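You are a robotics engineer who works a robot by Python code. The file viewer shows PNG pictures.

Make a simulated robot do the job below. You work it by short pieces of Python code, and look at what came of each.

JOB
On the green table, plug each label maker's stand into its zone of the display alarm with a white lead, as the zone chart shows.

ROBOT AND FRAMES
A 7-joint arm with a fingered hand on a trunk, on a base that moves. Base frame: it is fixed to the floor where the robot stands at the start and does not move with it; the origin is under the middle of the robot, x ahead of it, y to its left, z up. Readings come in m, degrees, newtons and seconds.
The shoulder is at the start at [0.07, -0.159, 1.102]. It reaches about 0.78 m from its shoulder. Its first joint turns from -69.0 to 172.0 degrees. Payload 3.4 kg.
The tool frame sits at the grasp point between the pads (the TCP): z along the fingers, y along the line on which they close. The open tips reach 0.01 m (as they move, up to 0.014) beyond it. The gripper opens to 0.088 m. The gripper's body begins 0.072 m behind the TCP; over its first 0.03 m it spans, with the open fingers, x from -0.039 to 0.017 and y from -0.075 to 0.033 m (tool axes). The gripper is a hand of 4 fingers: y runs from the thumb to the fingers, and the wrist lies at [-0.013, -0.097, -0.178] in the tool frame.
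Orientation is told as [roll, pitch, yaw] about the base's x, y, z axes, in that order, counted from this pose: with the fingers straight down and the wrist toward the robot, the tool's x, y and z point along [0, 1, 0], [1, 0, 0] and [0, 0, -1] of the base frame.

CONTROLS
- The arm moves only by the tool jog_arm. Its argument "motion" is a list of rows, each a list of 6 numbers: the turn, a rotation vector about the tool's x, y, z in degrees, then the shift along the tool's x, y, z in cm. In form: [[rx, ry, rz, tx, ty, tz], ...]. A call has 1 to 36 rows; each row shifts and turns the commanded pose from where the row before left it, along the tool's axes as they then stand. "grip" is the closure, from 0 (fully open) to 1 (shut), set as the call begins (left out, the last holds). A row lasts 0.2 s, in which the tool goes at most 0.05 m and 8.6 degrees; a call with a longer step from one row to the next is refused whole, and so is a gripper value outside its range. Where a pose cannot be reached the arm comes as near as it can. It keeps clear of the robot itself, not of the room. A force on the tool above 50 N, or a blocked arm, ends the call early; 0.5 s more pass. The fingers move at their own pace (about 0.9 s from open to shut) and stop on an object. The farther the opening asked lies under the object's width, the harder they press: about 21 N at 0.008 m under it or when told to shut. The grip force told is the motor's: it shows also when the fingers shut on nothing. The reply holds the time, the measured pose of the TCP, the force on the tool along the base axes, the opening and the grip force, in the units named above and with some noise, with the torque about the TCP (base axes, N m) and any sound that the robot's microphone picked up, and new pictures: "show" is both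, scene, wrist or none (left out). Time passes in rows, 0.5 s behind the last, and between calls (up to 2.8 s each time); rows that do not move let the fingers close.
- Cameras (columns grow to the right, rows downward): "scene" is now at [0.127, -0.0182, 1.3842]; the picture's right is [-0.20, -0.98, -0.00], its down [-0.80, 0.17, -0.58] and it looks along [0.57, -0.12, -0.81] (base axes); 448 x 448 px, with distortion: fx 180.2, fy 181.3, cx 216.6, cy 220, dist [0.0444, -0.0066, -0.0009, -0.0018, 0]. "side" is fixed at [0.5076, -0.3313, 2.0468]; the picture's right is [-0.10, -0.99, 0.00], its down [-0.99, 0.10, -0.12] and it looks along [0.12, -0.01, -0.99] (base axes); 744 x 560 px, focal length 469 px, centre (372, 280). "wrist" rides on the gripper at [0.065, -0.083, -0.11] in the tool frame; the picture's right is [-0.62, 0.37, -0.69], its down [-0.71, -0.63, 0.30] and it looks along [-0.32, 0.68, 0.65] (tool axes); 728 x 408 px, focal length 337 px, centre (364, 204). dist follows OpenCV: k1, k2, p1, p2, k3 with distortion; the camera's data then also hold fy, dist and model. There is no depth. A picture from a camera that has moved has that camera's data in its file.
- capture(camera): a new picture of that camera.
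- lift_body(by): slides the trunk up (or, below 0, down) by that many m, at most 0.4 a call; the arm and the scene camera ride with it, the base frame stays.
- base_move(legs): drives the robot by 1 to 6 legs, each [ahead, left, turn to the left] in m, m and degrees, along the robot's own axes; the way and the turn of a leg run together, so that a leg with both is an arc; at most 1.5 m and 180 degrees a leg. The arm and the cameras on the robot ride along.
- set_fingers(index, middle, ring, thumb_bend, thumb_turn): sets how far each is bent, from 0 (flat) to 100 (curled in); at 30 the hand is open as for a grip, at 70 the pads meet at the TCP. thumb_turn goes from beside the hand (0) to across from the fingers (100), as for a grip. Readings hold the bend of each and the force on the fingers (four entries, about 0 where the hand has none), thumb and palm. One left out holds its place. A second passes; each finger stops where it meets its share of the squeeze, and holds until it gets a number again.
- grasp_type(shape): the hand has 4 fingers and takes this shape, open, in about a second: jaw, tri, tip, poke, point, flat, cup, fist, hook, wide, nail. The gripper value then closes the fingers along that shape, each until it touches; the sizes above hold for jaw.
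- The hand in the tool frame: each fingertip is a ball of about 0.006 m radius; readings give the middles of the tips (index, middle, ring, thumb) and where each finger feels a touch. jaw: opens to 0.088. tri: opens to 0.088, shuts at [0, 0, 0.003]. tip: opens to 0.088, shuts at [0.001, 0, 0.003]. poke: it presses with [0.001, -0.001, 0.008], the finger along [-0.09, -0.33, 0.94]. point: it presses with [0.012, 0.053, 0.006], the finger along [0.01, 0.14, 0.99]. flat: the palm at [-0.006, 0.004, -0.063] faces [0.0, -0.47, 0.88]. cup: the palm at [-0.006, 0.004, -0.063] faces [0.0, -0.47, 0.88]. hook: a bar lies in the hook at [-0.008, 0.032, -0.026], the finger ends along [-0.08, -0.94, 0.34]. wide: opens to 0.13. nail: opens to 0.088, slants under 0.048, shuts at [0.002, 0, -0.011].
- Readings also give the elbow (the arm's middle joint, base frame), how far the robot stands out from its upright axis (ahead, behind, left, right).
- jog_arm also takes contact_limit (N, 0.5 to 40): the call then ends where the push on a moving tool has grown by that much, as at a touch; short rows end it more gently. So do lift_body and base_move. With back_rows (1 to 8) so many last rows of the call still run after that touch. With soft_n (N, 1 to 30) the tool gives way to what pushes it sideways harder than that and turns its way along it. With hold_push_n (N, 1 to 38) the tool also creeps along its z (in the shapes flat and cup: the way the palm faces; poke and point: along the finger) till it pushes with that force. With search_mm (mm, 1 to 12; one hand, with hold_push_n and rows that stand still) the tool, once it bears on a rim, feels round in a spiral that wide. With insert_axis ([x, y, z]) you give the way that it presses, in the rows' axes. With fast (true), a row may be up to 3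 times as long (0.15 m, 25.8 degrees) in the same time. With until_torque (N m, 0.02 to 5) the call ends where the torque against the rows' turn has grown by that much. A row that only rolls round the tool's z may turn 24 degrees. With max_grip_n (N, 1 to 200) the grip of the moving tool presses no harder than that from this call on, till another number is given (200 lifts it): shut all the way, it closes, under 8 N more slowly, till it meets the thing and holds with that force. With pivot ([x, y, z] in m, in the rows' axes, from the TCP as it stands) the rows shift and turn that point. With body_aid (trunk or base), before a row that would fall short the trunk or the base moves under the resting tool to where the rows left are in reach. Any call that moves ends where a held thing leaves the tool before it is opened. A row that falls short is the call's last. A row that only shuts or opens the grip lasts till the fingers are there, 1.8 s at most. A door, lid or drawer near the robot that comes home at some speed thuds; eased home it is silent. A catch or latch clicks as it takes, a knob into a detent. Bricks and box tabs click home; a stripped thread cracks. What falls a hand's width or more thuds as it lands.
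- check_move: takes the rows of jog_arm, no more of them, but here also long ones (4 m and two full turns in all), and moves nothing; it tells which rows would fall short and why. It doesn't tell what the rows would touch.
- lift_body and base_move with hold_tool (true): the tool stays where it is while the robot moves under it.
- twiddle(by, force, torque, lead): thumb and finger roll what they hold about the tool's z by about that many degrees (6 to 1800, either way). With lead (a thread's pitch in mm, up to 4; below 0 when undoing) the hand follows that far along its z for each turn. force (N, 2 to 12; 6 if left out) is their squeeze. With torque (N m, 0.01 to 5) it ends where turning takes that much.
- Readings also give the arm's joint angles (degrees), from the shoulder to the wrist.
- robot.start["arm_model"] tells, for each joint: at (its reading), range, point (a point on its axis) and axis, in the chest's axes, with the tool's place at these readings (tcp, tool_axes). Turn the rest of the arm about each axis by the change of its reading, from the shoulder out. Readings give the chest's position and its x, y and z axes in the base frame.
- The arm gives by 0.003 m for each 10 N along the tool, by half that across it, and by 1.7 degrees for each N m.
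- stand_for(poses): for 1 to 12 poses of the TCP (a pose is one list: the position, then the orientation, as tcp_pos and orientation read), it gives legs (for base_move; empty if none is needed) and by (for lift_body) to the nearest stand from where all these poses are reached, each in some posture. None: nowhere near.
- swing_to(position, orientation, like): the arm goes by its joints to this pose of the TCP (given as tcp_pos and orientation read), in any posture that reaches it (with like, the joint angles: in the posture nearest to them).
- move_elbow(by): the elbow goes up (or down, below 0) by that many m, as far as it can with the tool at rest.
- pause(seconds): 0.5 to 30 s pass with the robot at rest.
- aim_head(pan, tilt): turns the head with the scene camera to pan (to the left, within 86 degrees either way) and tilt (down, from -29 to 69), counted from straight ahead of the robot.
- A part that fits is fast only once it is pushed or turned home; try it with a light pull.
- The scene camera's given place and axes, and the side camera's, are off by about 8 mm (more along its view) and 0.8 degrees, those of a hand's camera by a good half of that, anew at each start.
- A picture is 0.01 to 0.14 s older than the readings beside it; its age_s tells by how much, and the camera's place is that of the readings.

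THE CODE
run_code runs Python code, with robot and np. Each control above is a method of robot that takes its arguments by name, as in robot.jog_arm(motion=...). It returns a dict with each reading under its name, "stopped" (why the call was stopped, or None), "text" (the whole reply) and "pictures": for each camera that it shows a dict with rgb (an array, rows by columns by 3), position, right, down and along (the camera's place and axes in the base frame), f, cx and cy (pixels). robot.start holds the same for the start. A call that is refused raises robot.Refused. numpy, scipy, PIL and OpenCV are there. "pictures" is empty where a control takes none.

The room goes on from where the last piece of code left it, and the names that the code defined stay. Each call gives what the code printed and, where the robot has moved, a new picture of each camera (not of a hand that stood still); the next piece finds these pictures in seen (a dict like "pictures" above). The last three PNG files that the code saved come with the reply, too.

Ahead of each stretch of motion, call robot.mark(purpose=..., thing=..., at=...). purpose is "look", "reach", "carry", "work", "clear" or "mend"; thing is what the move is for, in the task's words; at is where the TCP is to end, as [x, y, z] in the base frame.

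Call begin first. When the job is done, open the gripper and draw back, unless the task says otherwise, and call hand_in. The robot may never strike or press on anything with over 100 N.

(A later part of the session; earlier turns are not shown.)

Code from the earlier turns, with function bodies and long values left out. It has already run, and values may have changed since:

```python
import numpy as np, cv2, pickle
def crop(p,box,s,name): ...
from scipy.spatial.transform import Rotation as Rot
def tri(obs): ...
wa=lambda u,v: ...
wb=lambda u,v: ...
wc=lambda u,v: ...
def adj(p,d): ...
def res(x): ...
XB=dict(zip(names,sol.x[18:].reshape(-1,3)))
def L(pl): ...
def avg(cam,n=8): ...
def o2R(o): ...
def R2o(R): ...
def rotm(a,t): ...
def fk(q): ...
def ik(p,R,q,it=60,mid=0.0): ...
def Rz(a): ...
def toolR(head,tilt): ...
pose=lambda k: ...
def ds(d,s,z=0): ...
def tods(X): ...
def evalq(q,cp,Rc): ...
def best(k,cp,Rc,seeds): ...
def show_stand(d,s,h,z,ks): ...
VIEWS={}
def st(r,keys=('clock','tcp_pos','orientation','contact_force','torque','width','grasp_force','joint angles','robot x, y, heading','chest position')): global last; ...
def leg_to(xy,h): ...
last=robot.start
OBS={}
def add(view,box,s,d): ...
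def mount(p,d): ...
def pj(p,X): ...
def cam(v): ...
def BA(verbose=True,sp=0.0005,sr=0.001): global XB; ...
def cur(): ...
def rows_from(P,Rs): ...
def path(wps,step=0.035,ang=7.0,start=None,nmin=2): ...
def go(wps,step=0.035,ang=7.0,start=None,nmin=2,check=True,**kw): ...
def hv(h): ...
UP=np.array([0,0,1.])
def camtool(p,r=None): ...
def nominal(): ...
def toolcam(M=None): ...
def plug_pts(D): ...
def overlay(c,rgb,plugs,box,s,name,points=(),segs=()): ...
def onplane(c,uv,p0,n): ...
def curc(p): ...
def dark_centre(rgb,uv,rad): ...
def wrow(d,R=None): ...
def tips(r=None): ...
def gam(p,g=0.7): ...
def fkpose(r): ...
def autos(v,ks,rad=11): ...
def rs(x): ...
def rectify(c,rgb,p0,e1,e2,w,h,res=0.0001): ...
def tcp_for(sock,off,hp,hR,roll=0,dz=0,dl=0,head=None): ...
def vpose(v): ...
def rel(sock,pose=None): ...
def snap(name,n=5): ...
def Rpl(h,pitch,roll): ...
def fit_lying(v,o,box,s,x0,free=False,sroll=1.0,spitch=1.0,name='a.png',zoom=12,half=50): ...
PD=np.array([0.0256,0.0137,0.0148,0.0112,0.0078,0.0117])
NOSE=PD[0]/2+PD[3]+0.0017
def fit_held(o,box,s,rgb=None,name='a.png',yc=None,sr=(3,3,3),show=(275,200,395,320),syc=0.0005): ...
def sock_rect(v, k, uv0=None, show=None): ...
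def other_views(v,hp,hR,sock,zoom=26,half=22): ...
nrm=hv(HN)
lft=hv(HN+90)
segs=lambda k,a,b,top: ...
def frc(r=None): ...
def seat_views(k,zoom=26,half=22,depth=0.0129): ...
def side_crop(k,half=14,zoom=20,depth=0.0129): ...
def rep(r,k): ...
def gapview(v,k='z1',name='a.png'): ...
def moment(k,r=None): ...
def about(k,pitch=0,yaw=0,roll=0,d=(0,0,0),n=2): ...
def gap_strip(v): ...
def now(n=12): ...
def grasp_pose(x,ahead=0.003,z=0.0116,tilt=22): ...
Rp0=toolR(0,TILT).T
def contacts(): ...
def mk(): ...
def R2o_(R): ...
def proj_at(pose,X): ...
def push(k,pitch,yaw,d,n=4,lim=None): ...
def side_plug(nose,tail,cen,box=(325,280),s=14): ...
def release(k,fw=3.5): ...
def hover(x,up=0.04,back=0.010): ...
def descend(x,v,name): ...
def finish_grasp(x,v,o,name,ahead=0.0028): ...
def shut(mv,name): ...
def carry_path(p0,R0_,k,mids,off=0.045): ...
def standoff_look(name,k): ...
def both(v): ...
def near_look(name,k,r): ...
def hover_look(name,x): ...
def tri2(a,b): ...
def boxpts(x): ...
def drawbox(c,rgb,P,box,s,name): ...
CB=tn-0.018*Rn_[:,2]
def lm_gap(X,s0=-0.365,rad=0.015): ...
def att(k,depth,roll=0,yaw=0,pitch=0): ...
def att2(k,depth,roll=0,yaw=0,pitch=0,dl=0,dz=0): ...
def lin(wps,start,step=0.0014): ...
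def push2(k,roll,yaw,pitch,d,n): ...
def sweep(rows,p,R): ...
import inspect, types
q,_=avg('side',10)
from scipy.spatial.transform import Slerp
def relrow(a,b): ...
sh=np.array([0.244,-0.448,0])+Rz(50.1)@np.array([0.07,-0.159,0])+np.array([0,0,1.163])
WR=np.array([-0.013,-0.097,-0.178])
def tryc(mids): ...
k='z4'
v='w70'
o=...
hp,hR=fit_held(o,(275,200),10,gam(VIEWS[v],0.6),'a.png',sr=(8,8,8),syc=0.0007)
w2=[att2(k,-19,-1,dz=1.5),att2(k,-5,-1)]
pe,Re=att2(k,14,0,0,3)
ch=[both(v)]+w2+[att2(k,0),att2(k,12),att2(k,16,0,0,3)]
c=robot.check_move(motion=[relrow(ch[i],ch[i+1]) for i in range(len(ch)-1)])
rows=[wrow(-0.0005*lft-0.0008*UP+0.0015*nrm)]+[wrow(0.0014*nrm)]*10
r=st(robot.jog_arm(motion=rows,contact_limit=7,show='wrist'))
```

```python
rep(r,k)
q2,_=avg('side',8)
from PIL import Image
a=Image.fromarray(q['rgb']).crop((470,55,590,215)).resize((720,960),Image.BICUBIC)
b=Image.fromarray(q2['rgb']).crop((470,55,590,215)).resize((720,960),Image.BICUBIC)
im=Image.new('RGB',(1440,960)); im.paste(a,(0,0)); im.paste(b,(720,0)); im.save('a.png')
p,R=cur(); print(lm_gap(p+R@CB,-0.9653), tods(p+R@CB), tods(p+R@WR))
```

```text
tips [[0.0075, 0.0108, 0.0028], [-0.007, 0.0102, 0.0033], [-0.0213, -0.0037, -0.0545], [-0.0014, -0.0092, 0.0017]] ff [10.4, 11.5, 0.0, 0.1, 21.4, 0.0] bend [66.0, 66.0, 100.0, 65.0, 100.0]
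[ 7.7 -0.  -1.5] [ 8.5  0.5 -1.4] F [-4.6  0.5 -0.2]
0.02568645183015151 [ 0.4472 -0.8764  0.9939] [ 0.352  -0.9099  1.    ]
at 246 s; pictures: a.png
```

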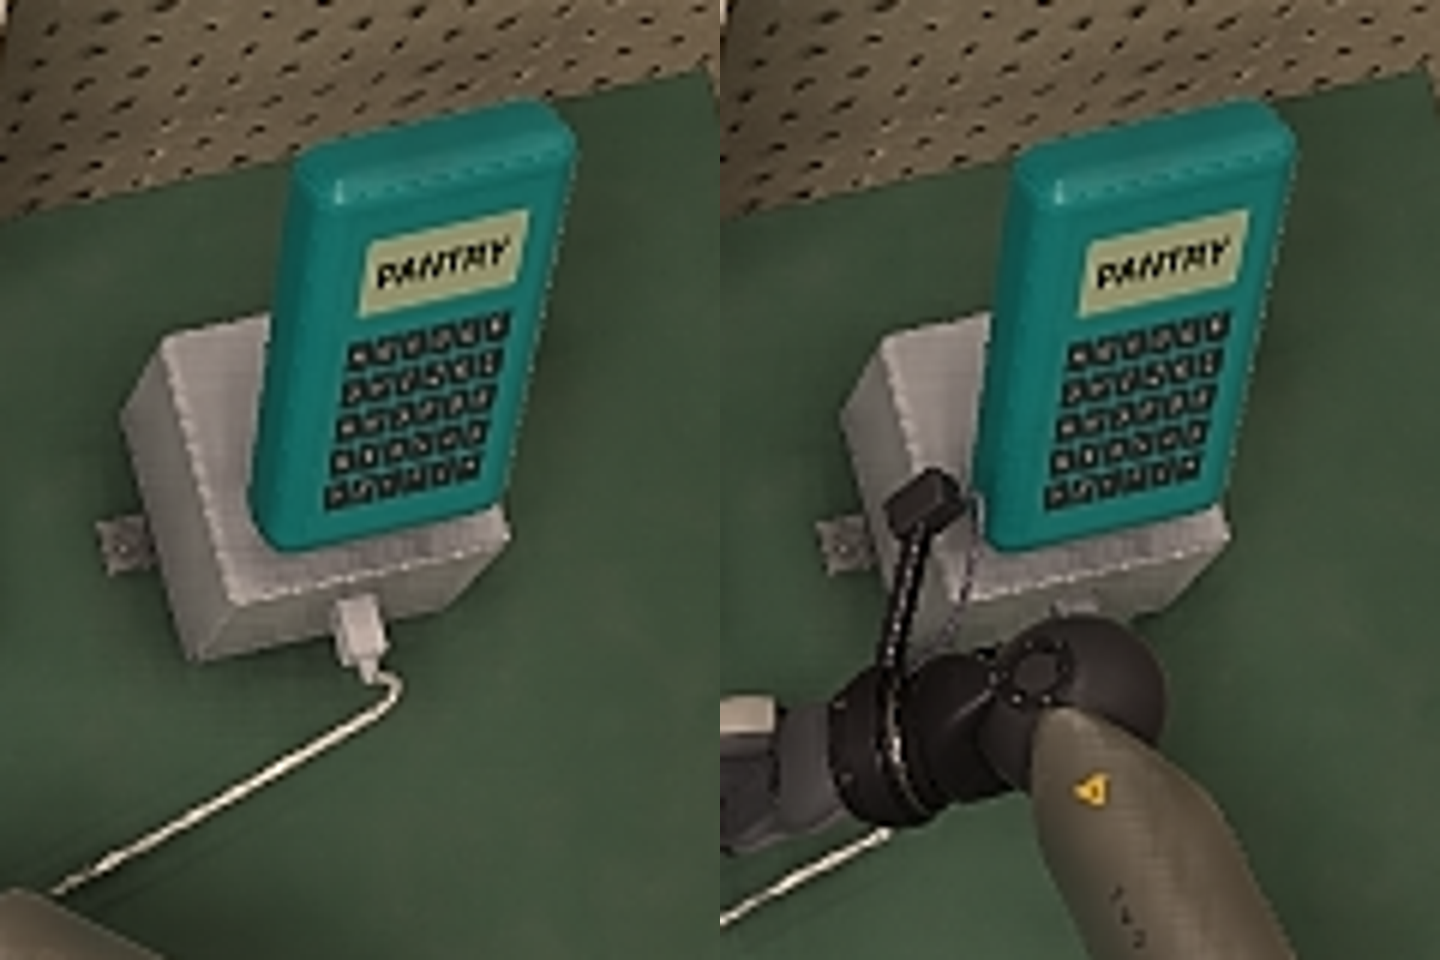

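```python
r=push(k,3.0,0,(12.5,0,0.5),n=8)
p,R=cur(); print(lm_gap(p+R@CB,-0.9653))
```

```text
stopped: None | clock=247.9 tcp_pos=[0.8793, -0.5509, 0.8944] orientation=[-50.9, 84.6, -147.8] contact_force=[-15.3, -1.4, -1.8] torque=[-0.06, 0.19, 0.05] width=0.0062 grasp_force=20.8 joint angles=[125.2, 111.1, 41.1, 60.4, 139.5, 71.5, -94.3] robot x, y, heading=[0.244, -0.4479, 50.1] chest position=[0.2416, -0.4517, 1.1665]
   extra {'mean force': [-17.53, -1.35, -2.4], 'touch': [[0.0094, 0.0068, 0.0051], [-0.0066, 0.0068, 0.0034], None, [-0.0034, -0.0075, 0.0021]], "joints allow a turn about the tool's z of": [10.0, -80.0], 'heard': 'snap'}
   tips [[0.0073, 0.0088, 0.0041], [-0.0059, 0.0111, 0.0042], [-0.0213, -0.0037, -0.0545], [-0.0035, -0.0106, 0.0016]] ff [17.5, 10.5, 0.0, 0.1, 20.2, 0.1] bend [67.0, 65.0, 100.0, 65.0, 100.0]
[16.2 -0.7 -2.9] [16.4 -1.1 -2.8] F [-17.6   0.8  -2.4]
   M [-0.025  0.183 -0.04 ] heard snap
0.022122410309772515
at 248 s; pictures: scene, wrist, side
```

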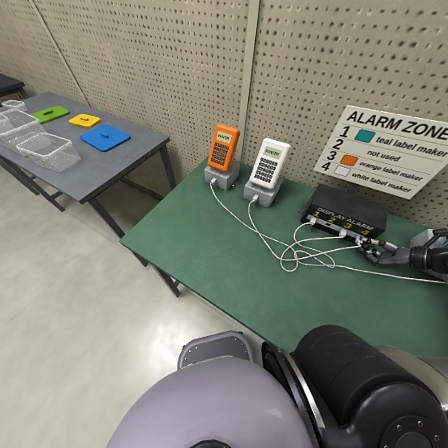

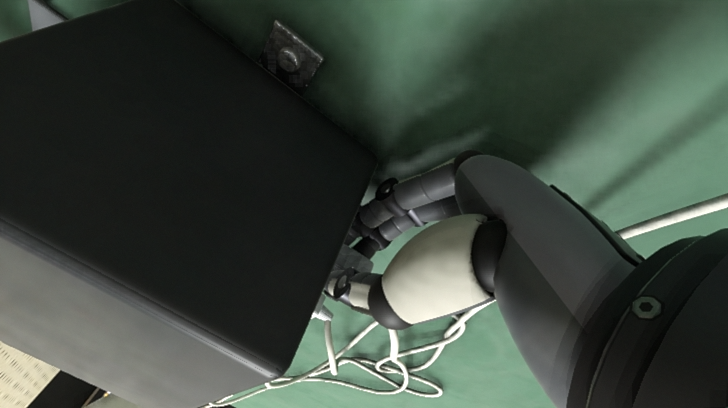

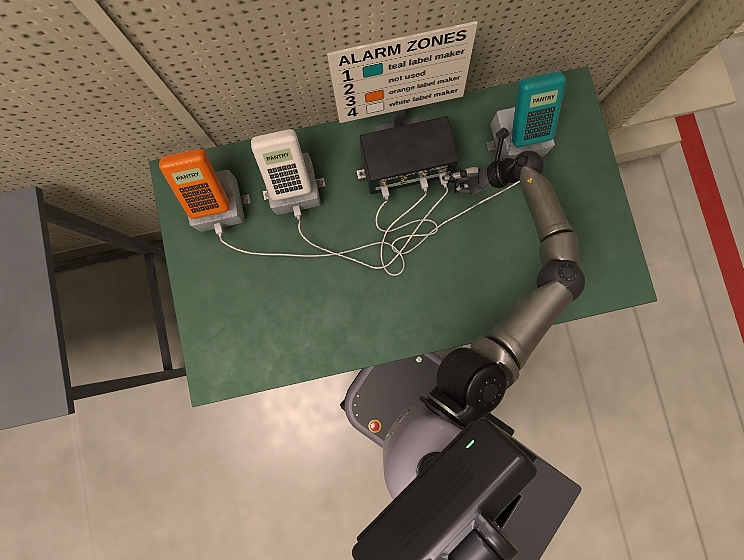

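```python
r=push(k,-3.5,0,(-17,0,-0.9),n=7)
p,R=cur(); print(lm_gap(p+R@CB,-0.9653), tods(p), tods(p+R@CB))
```

```text
stopped: None | clock=249.9 tcp_pos=[0.8726, -0.55, 0.8949] orientation=[-11.2, 87.7, -108.6] contact_force=[9.0, 0.7, 2.0] torque=[0.01, -0.03, -0.07] width=0.0076 grasp_force=20.9 joint angles=[121.8, 116.3, 47.0, 67.5, 136.4, 67.7, -94.9] robot x, y, heading=[0.2441, -0.4479, 50.1] chest position=[0.2464, -0.4499, 1.1657]
   extra {'mean force': [9.41, 0.18, 1.33], 'touch': [[0.0031, 0.0058, 0.0028], [-0.0077, 0.0063, 0.0025], None, [0.0006, -0.0081, 0.0014]], "joints allow a turn about the tool's z of": [20.0, -70.0]}
   tips [[0.0032, 0.01, 0.003], [-0.0082, 0.0102, 0.0024], [-0.0213, -0.0037, -0.0545], [0.0002, -0.0112, 0.0024]] ff [10.3, 9.0, 0.1, 0.1, 20.8, 0.1] bend [67.0, 67.0, 100.0, 65.0, 100.0]
[ 9.7  0.8 -0.4] [10.3  1.1  0.5] F [ 9.4 -1.   1.3]
   M [ 0.002 -0.01  -0.023] heard None
0.02594968902914284 [ 0.4069 -0.7439  0.8949] [ 0.4474 -0.8762  0.9944]
at 250 s; pictures: scene, wrist, side
```

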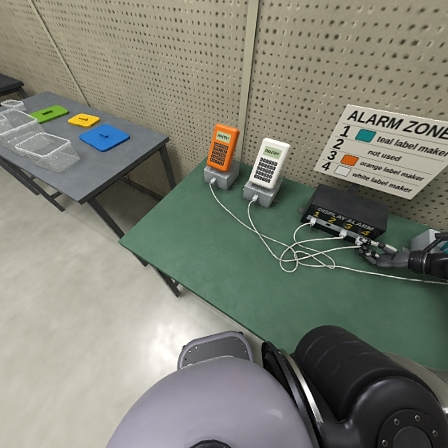

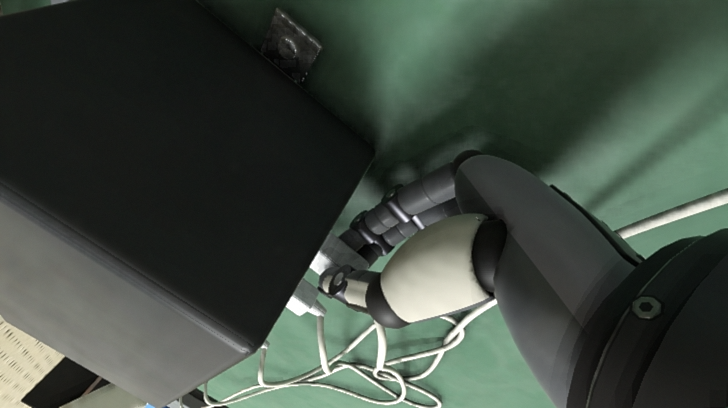

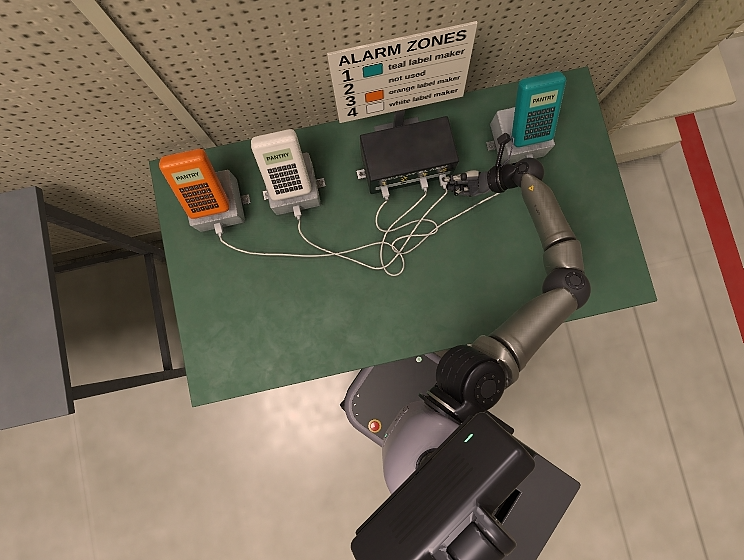

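```python
p0,R0_=cur()
wp1=[(p0-0.010*lft-0.002*nrm,R0_),(p0-0.019*lft-0.016*nrm+0.004*UP,R0_),(p0-0.027*lft-0.045*nrm+0.02*UP,R0_)]
rows1=[wrow(0.005*nrm),[0,0,0,0,0,0]]+path(wp1,0.012,3,(p0,R0_))
for (p,R) in sweep(rows1[2:],p0,R0_):
    print(tods(p).round(3),round(lm_gap(p+R@CB,-0.9653),3),tods(p+R@WR).round(3))
p1=wp1[-1][0]
Rf=Rot.from_rotvec(np.radians(-15)*nrm).as_matrix()@R0_
print(Rf[:,2])
wp2=[(p1-0.04*nrm+0.04*UP-0.005*lft,Slerp([0,1],Rot.from_matrix([R0_,Rf]))(0.3).as_matrix()),(p1-0.13*nrm+0.12*UP-0.05*lft,Rf)]
rows2=path(wp2,0.035,6,(p1,R0_))
for (p,R) in sweep(rows2,p1,R0_):
    print(tods(p).round(3),round(lm_gap(p+R@CB,-0.9653),3),tods(p+R@WR).round(3), round(np.linalg.norm(p+R@WR-sh),3))
c=robot.check_move(motion=rows1+rows2); print(c['text'].split('\n')[0])
```

```text
[ 0.406 -0.748  0.895] 0.022 [ 0.351 -0.914  0.999]
[ 0.405 -0.755  0.895] 0.017 [ 0.35  -0.92   0.999]
[ 0.397 -0.76   0.897] 0.017 [ 0.342 -0.926  1.001]
[ 0.388 -0.764  0.9  ] 0.021 [ 0.333 -0.93   1.004]
[ 0.38  -0.767  0.904] 0.027 [ 0.325 -0.933  1.008]
[ 0.372 -0.769  0.908] 0.035 [ 0.317 -0.935  1.012]
[ 0.365 -0.771  0.913] 0.042 [ 0.31  -0.936  1.017]
[ 0.362 -0.771  0.915] 0.046 [ 0.307 -0.936  1.019]
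[ 0.1338  0.9481 -0.2886]
[ 0.354 -0.771  0.923] 0.058 [ 0.299 -0.935  1.03 ] 0.475
[ 0.337 -0.773  0.94 ] 0.083 [ 0.282 -0.933  1.052] 0.457
[ 0.317 -0.777  0.959] 0.112 [ 0.262 -0.933  1.078] 0.436
[ 0.297 -0.783  0.978] 0.142 [ 0.242 -0.934  1.103] 0.419
[ 0.277 -0.792  0.997] 0.171 [ 0.222 -0.938  1.128] 0.405
[ 0.256 -0.804  1.015] 0.199 [ 0.201 -0.944  1.151] 0.395
[ 0.24  -0.815  1.028] 0.222 [ 0.185 -0.95   1.169] 0.391
[ 0.232 -0.821  1.035] 0.233 [ 0.177 -0.954  1.178] 0.389
would fall short: row 17, 18 (row 17: joint 2 at its end (1 is at the shoulder); short by 0.02 m and 2.0 degrees; another posture of the arm reaches the last pose; with body_aid the robot looks for a place from which the rows are in reach)
at 250 s; pictures: scene, wrist, side
```

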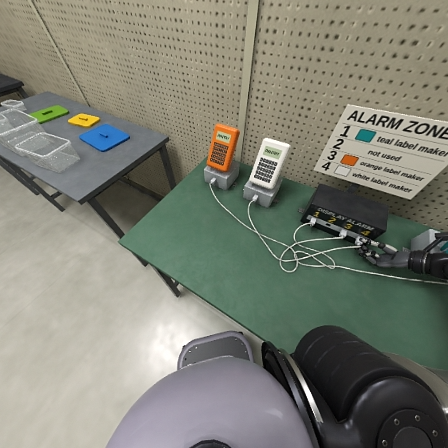

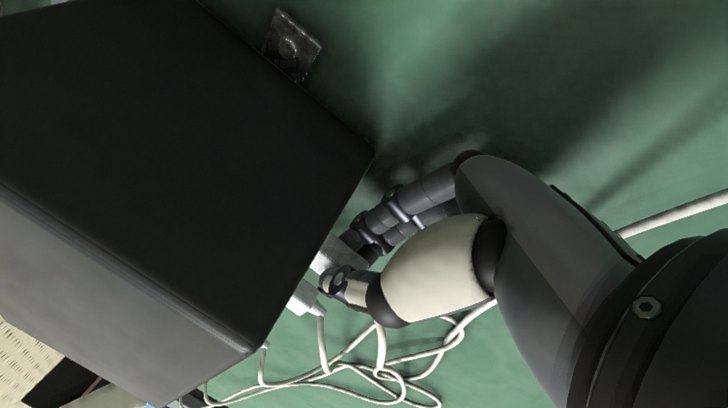

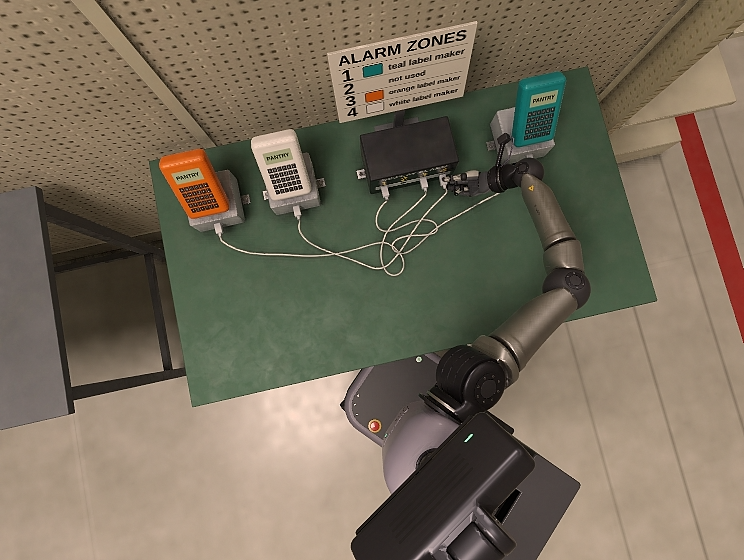

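```python
robot.mark(purpose='clear',thing="white lead's plug in zone 4",at=[round(float(q_),4) for q_ in p1])
r=st(robot.jog_arm(motion=rows1,grip=0.72))
tips()
seat_views(k)
```

```text
stopped: None | clock=252.5 tcp_pos=[0.8323, -0.584, 0.916] orientation=[-15.9, 87.6, -113.0] contact_force=[0.2, -0.1, 0.3] torque=[0.0, 0.0, 0.01] width=0.0261 grasp_force=0.0 joint angles=[113.2, 125.2, 59.3, 75.8, 132.4, 72.0, -93.0] robot x, y, heading=[0.2441, -0.4479, 50.1] chest position=[0.2445, -0.4523, 1.1666]
   extra {"joints allow a turn about the tool's z of": [40.0, -70.0]}
   tips [[0.0072, 0.0178, 0.0039], [-0.0067, 0.0188, 0.0031], [-0.0214, -0.0058, -0.0467], [0.0001, -0.0192, 0.002]] ff [0.0, 0.1, 0.1, 0.1, 0.0, 0.1] bend [58.0, 58.0, 95.0, 57.0, 100.0]
at 253 s; pictures: scene, wrist, side, b.png, c.png
```

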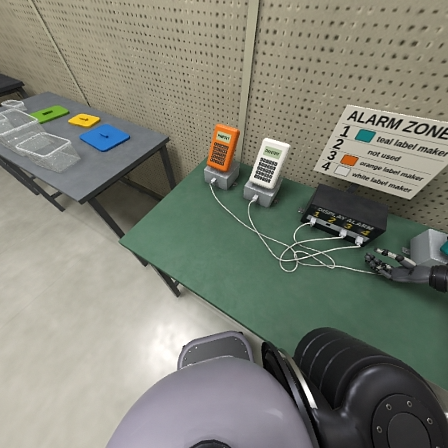

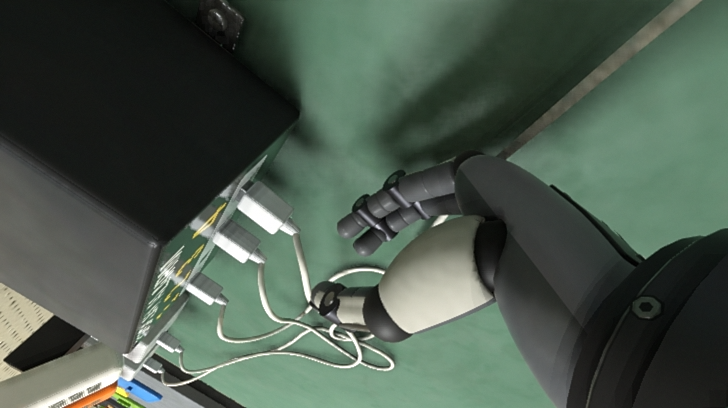

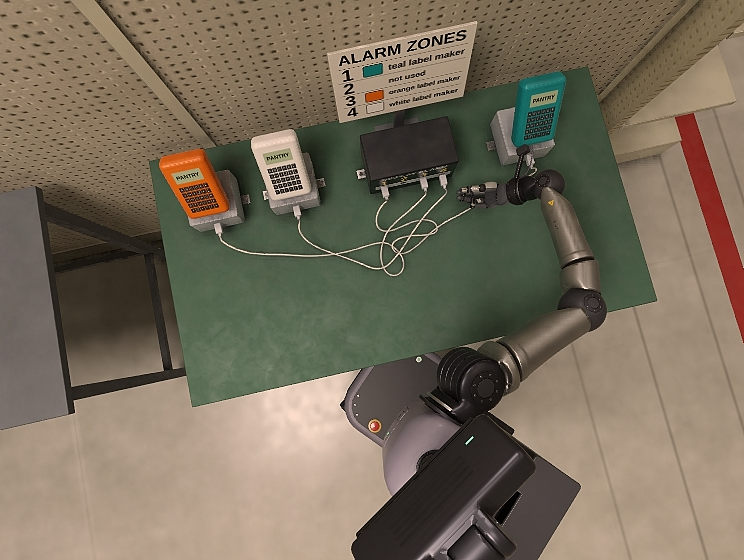

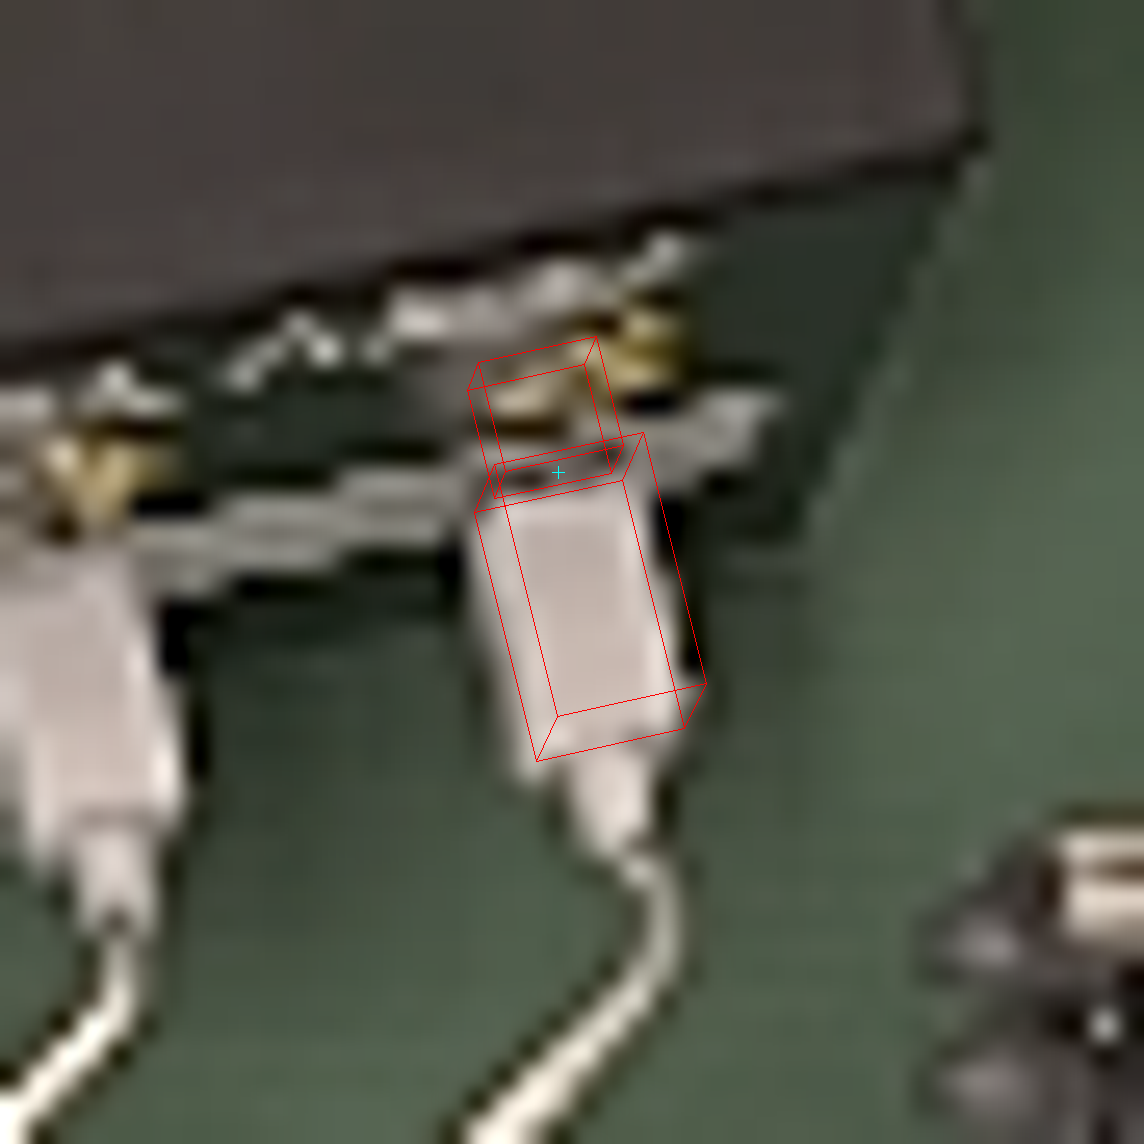

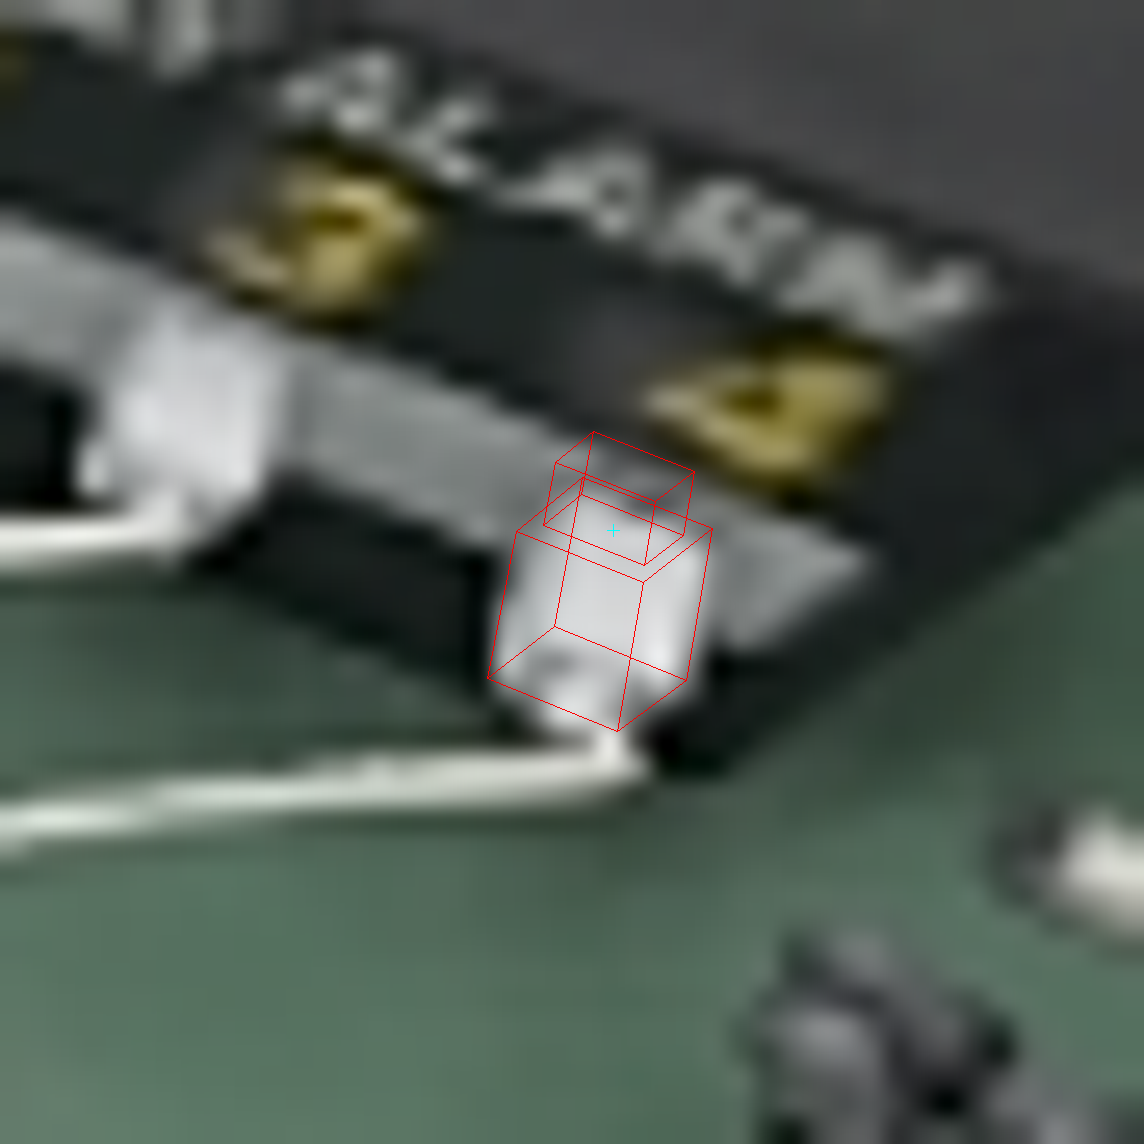

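```python
snap('w72',8); v='w72'
def seated(kk,out=0.0):
    Rp=np.c_[nrm,UP,-lft]
    return (XB[kk]-nrm*(PD[0]/2+out),Rp)
crop(gam(VIEWS[v],0.6),(185,160,325,300),8,'a.png')
overlay(cam(v),gam(VIEWS[v],0.6),[seated('z4'),seated('z3'),seated('z1')],(185,170,325,310),8,'b.png')
```

```text
at 253 s; pictures: a.png, b.png
```

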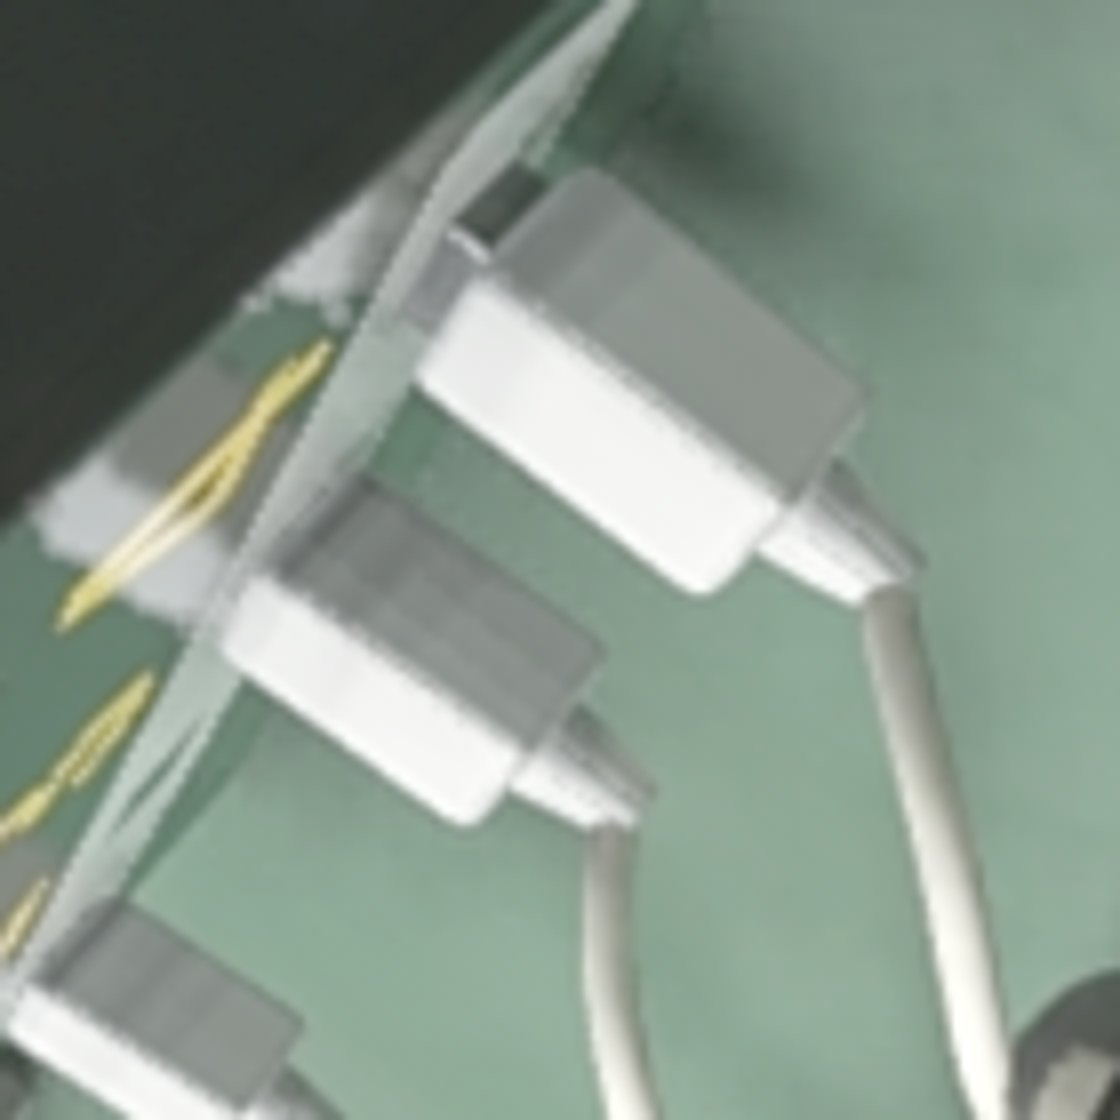

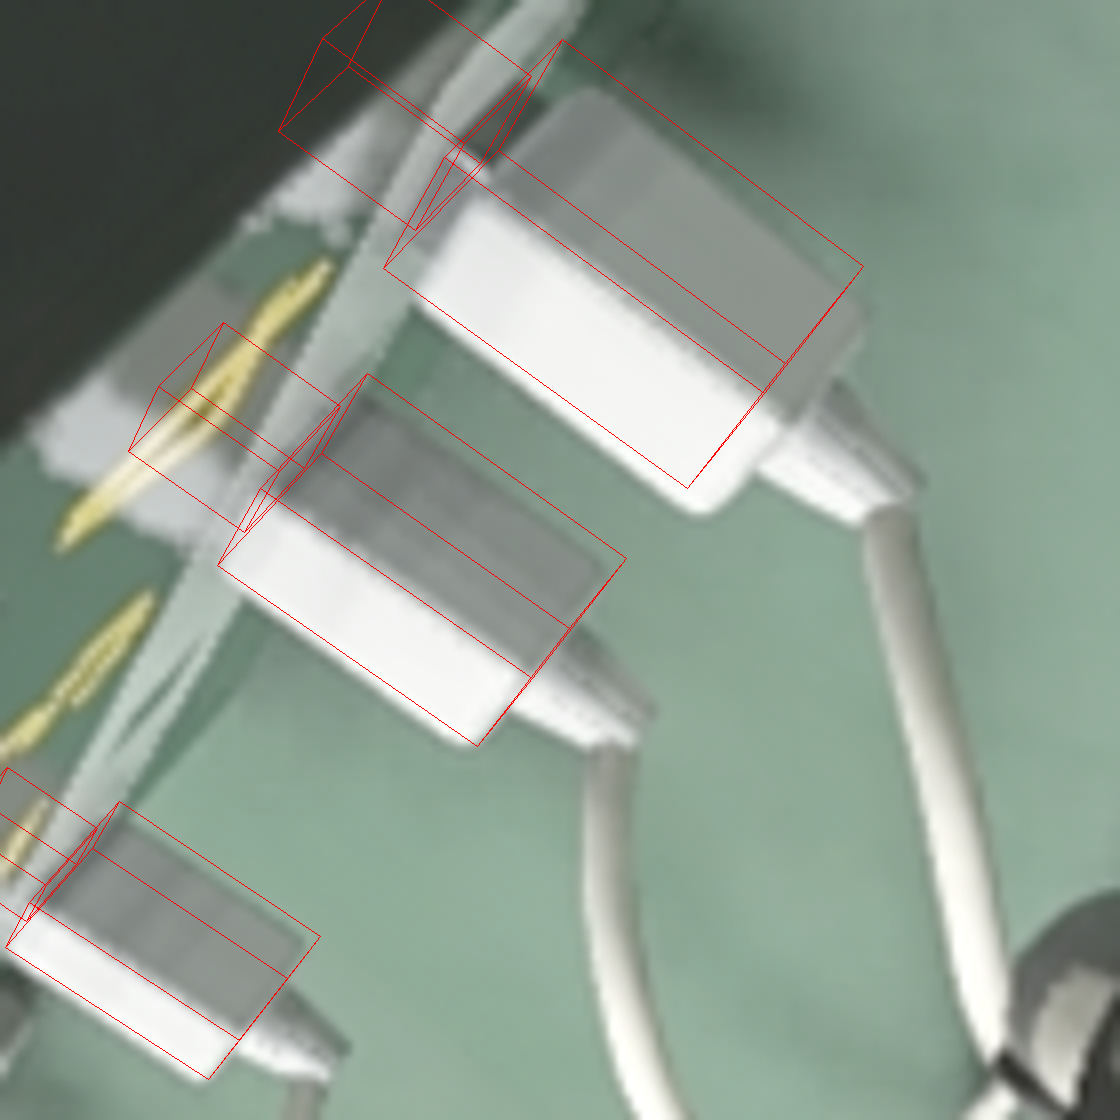

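```python
from scipy.optimize import least_squares
c=cam(v)
def corners(kk,off):
    C=XB[kk]-nrm*(PD[0]/2)+off[0]*nrm+off[1]*lft+off[2]*UP
    hl,hw,hh=PD[0]/2,PD[2]/2,PD[1]/2
    P=[(-hl,-hw,-hh),(-hl,-hw,hh),(-hl,hw,hh),(hl,-hw,-hh),(hl,-hw,hh),(hl,hw,hh)]
    return np.array([pj(c,C+a*nrm+b*lft+d*UP) for a,b,d in P])
ob={'z4':[(868,395),(790,500),(700,602),(595,163),(487,265),(410,372)],'z3':[(610,650),(535,745),(462,832),(355,472),(280,570),(213,645)]}
for kk in ob:
    uv=np.array(ob[kk])/8+np.array([185,160])-0.5
    f=least_squares(lambda o_: np.r_[(corners(kk,o_)-uv).ravel(),(o_[1])/0.002*0.3],np.zeros(3))
    print(kk,(f.x*1000).round(2),f.fun.round(1))
print(vpose(v)[0],cur()[0])
```

```text
z4 [  13.88  308.98 -216.65] [-17.6  -1.9  -7.9 -15.    3.4 -27.7  16.5  27.1  30.   14.4  39.6   1.  -22.    3.5 -12.3  -9.6  -1.  -22.4  12.1  32.5  25.6  19.8  35.2   6.4 -25.2   7.7
 -15.4  -5.4  -4.2 -18.1   9.   36.7  22.5  24.   32.1  10.6 -30.5 -11.4 -20.7 -24.5  -9.5 -37.3   3.6  17.6  17.1   4.8  26.8  -8.5 -35.2  -6.2 -25.4 -19.3
 -14.2 -32.   -1.   22.8  12.5  10.1  22.1  -3.3 -38.1  -1.7 -28.3 -14.9 -17.1 -27.6  -4.   27.3   9.5  14.5  19.2   1.1  46.3]
z3 [  16.31  299.23 -160.25] [-13.9  -0.4  -4.5 -12.3   4.6 -23.1  18.   21.9  27.3   9.6  35.7   0.2 -18.9   5.7  -9.6  -6.1  -0.4 -17.   12.9  28.   22.3  15.7  30.7   6.4 -21.6   9.4
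 -12.2  -2.5  -3.1 -13.4  10.3  31.6  19.6  19.4  28.   10.  -27.3  -9.9 -17.9 -21.7  -8.8 -32.6   4.6  12.4  13.9   0.1  22.3  -9.2 -32.6  -3.9 -23.3 -15.8
 -14.1 -26.6  -0.8  18.4   8.6   6.1  17.   -3.3 -35.1  -0.  -25.7 -11.9 -16.6 -22.8  -3.2  22.2   6.2  10.   14.6   0.6  44.9]
[ 0.8332 -0.5832  0.9166] [ 0.8323 -0.584   0.916 ]
at 253 s; pictures: none, as the robot has not moved
```

```python
OFF={}
for kk in ob:
    uv=np.array(ob[kk])/8+np.array([185,160])-0.5
    f=least_squares(lambda o_: np.r_[(corners(kk,o_).reshape(-1,2)-uv).ravel(),(o_[1])/0.002*0.5],np.zeros(3))
    OFF[kk]=f.x
    print(kk,(f.x*1000).round(2),f.fun.round(1))
print('z4 - z3',((OFF['z4']-OFF['z3'])*1000).round(2))
print('hp',hp,np.degrees(Rot.from_matrix(Rp0.T@hR).as_rotvec()), NOSE, PD)
print(tods(att2(k,8.5,-1)[0]))
```

```text
z4 [-2.45  4.67 -2.25] [ 1.5 -2.  -0.6  0.5  1.2 -0.8 -0.8 -0.5 -1.5  1.4  0.5  1.2  1.2]
z3 [ 0.38  5.62 -2.57] [ 0.9 -1.  -1.2  1.8  1.3 -0.8  1.2 -1.3 -2.5  0.5  0.6  0.5  1.4]
z4 - z3 [-2.83 -0.95  0.32]
hp [ 0.0025 -0.0006  0.0041] [ 1.161  -0.5929  1.5691] 0.0257 [0.0256 0.0137 0.0148 0.0112 0.0078 0.0117]
[ 0.4057 -0.7446  0.8956]
at 253 s; pictures: none, as the robot has not moved
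```

```python
hp=np.array([0.0021,-0.0005,0.0040])
pt,Rt=att2(k,8.4,-1)
p0,R0_=both(v)
wpb=[(pt-0.019*lft-0.018*nrm+0.004*UP,Rt),(pt-0.010*lft-0.003*nrm,Rt),(pt,Rt)]
rows=path(wpb,0.012,3,(p0,R0_))
for (p,R) in sweep(rows,p0,R0_):
    print(tods(p).round(3),round(lm_gap(p+R@CB,-0.9653),3))
print(robot.check_move(motion=rows)['text'].split('\n')[0])
robot.mark(purpose='mend',thing="white lead's plug in zone 4, drawn 3 mm out by the pull check",at=[round(float(q_),4) for q_ in pt])
r=st(robot.jog_arm(motion=rows,grip=0.74,show='wrist'))
tips()
snap('w73'); v='w73'
print('TCP',tods(cur()[0]),tods(vpose(v)[0]),'want',tods(pt))
overlay(cam(v),gam(VIEWS[v],0.6),[seated('z4',0.0028),seated('z3')],(275,200,395,320),10,'a.png')
```

```text
[ 0.367 -0.772  0.913] 0.04
[ 0.374 -0.77   0.908] 0.032
[ 0.382 -0.766  0.902] 0.024
[ 0.392 -0.762  0.898] 0.019
[ 0.402 -0.756  0.896] 0.017
[ 0.405 -0.749  0.896] 0.021
[ 0.406 -0.745  0.896] 0.026
every row is in reach
stopped: None | clock=254.5 tcp_pos=[0.8716, -0.551, 0.8952] orientation=[-21.2, 87.1, -118.8] contact_force=[-1.3, -0.9, 2.7] torque=[-0.15, 0.1, 0.0] width=0.0224 grasp_force=0.0 joint angles=[120.4, 115.1, 47.1, 66.9, 137.7, 67.7, -94.6] robot x, y, heading=[0.244, -0.4479, 50.1] chest position=[0.2445, -0.4513, 1.1641]
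   extra {'touch': [None, [-0.0064, 0.0464, -0.0269], None, None], "joints allow a turn about the tool's z of": [20.0, -70.0]}
   tips [[0.0069, 0.0179, 0.0033], [-0.0084, 0.0155, 0.0035], [-0.0205, -0.0057, -0.0459], [0.0005, -0.0182, 0.0029]] ff [0.0, 3.5, 0.0, 0.1, 0.0, 0.0] bend [59.0, 61.0, 95.0, 60.0, 100.0]
TCP [ 0.4058 -0.7447  0.8952] [ 0.4078 -0.7439  0.895 ] want [ 0.406  -0.7446  0.8957]
at 255 s; pictures: scene, wrist, side, a.png
```

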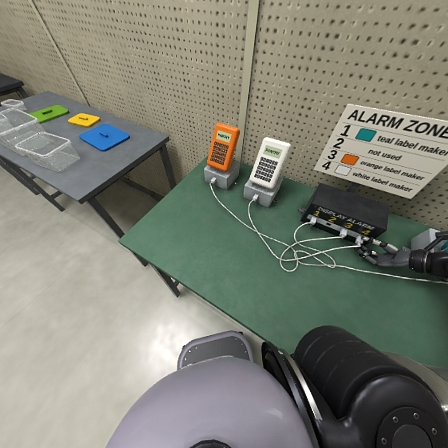

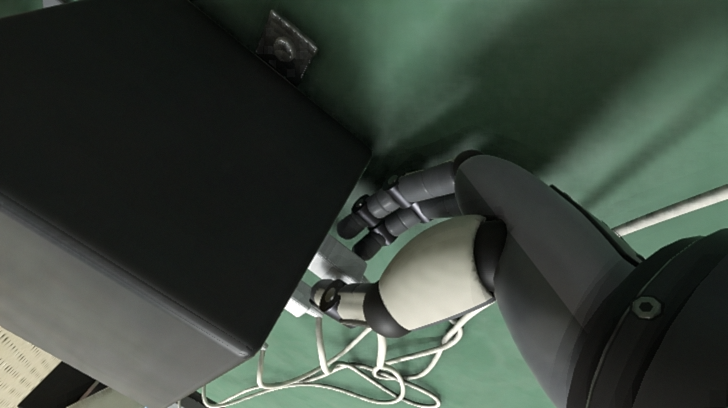

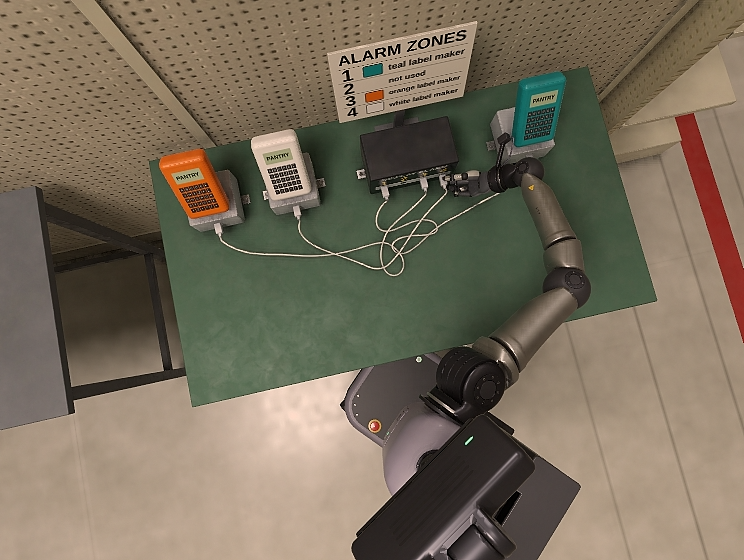

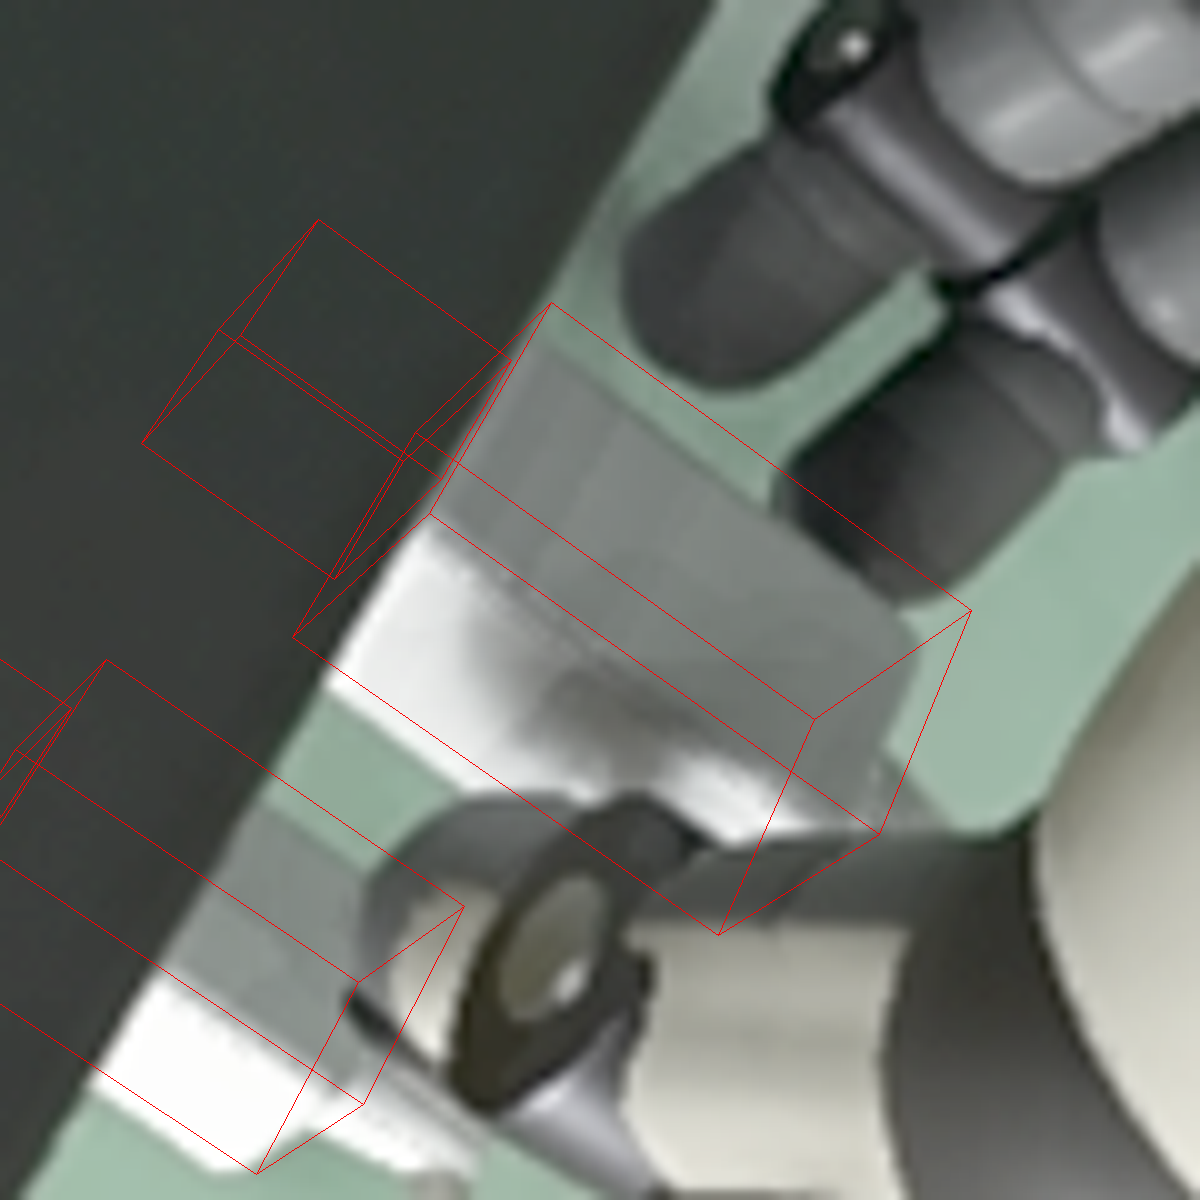

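```python
r=st(robot.jog_arm(motion=[[0,0,0,0,0,0],[0,0,0,0,0,0]],grip=1.0))
rep(r,k)
print('M',moment(k))
snap('w74'); v='w74'
overlay(toolcam(),gam(VIEWS[v],0.6),[(hp,hR)],(275,200,395,320),10,'a.png')
```

```text
stopped: None | clock=256.3 tcp_pos=[0.8737, -0.5503, 0.8941] orientation=[-22.2, 87.3, -119.7] contact_force=[0.0, 0.0, 0.2] torque=[0.0, 0.02, -0.01] width=0.0082 grasp_force=21.1 joint angles=[120.7, 115.2, 46.9, 66.8, 137.8, 67.7, -94.8] robot x, y, heading=[0.244, -0.4478, 50.1] chest position=[0.2449, -0.451, 1.1641]
   extra {'mean force': [0.07, -0.06, 1.31], 'touch': [[0.0076, 0.0051, 0.003], [-0.0085, 0.0058, 0.0032], None, [-0.0002, -0.0084, 0.0022]], "joints allow a turn about the tool's z of": [20.0, -70.0]}
   tips [[0.008, 0.0089, 0.0029], [-0.0081, 0.0091, 0.0022], [-0.021, -0.0049, -0.0508], [-0.0001, -0.0117, 0.0021]] ff [9.1, 9.3, 0.0, 0.0, 19.7, 0.0] bend [67.0, 67.0, 99.0, 65.0, 100.0]
Traceback (most recent call last):
  File "code164", line 2, in <module>
    rep(r,k)
    ~~~^^^^^
  File "code54", line 6, in rep
    def rep(r,k): tips(); print(rel(XB[k]),rel(XB[k],curc(r['pictures']['wrist'])),'F',frc())
                                                          ~~~~~~~~~~~~~^^^^^^^^^
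KeyError: 'wrist'
at 256 s; pictures: scene, wrist, side
```

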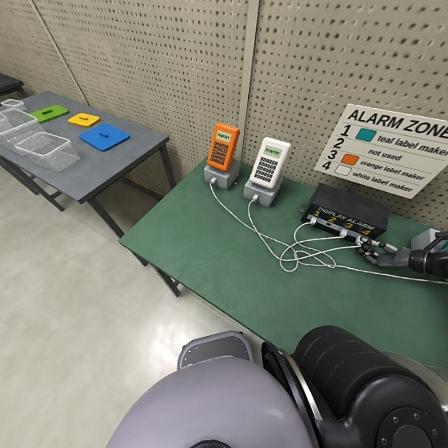

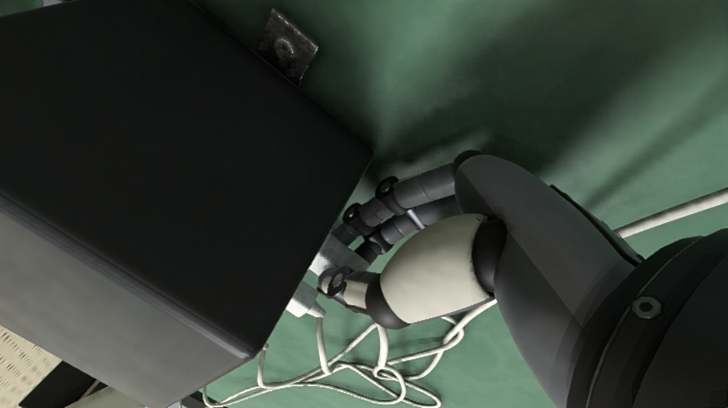

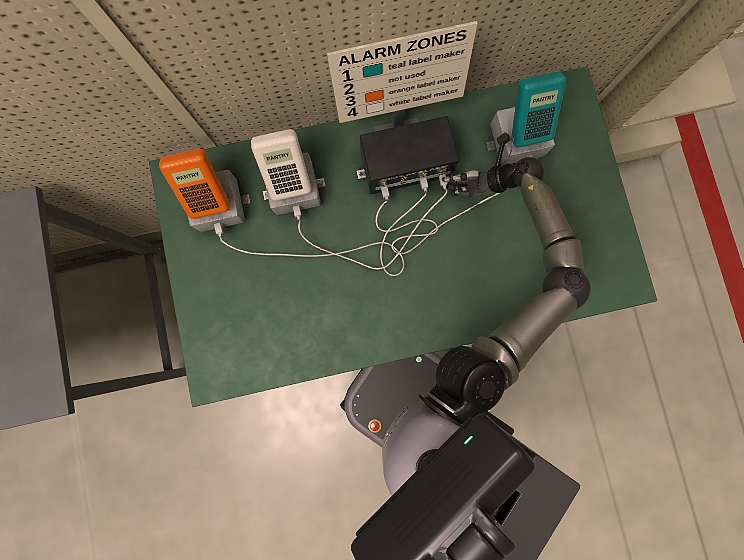

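```python
snap('w74'); v='w74'
print(rel(XB[k]),frc(),moment(k), tods(vpose(v)[0]))
overlay(toolcam(),gam(VIEWS[v],0.6),[(hp,hR)],(275,200,395,320),10,'a.png')
```

```text
[10.3  0.3 -1.6] [ 0.1 -0.1  1.3] [-0.002  0.049 -0.008] [ 0.407  -0.7436  0.8946]
at 256 s; pictures: a.png
```

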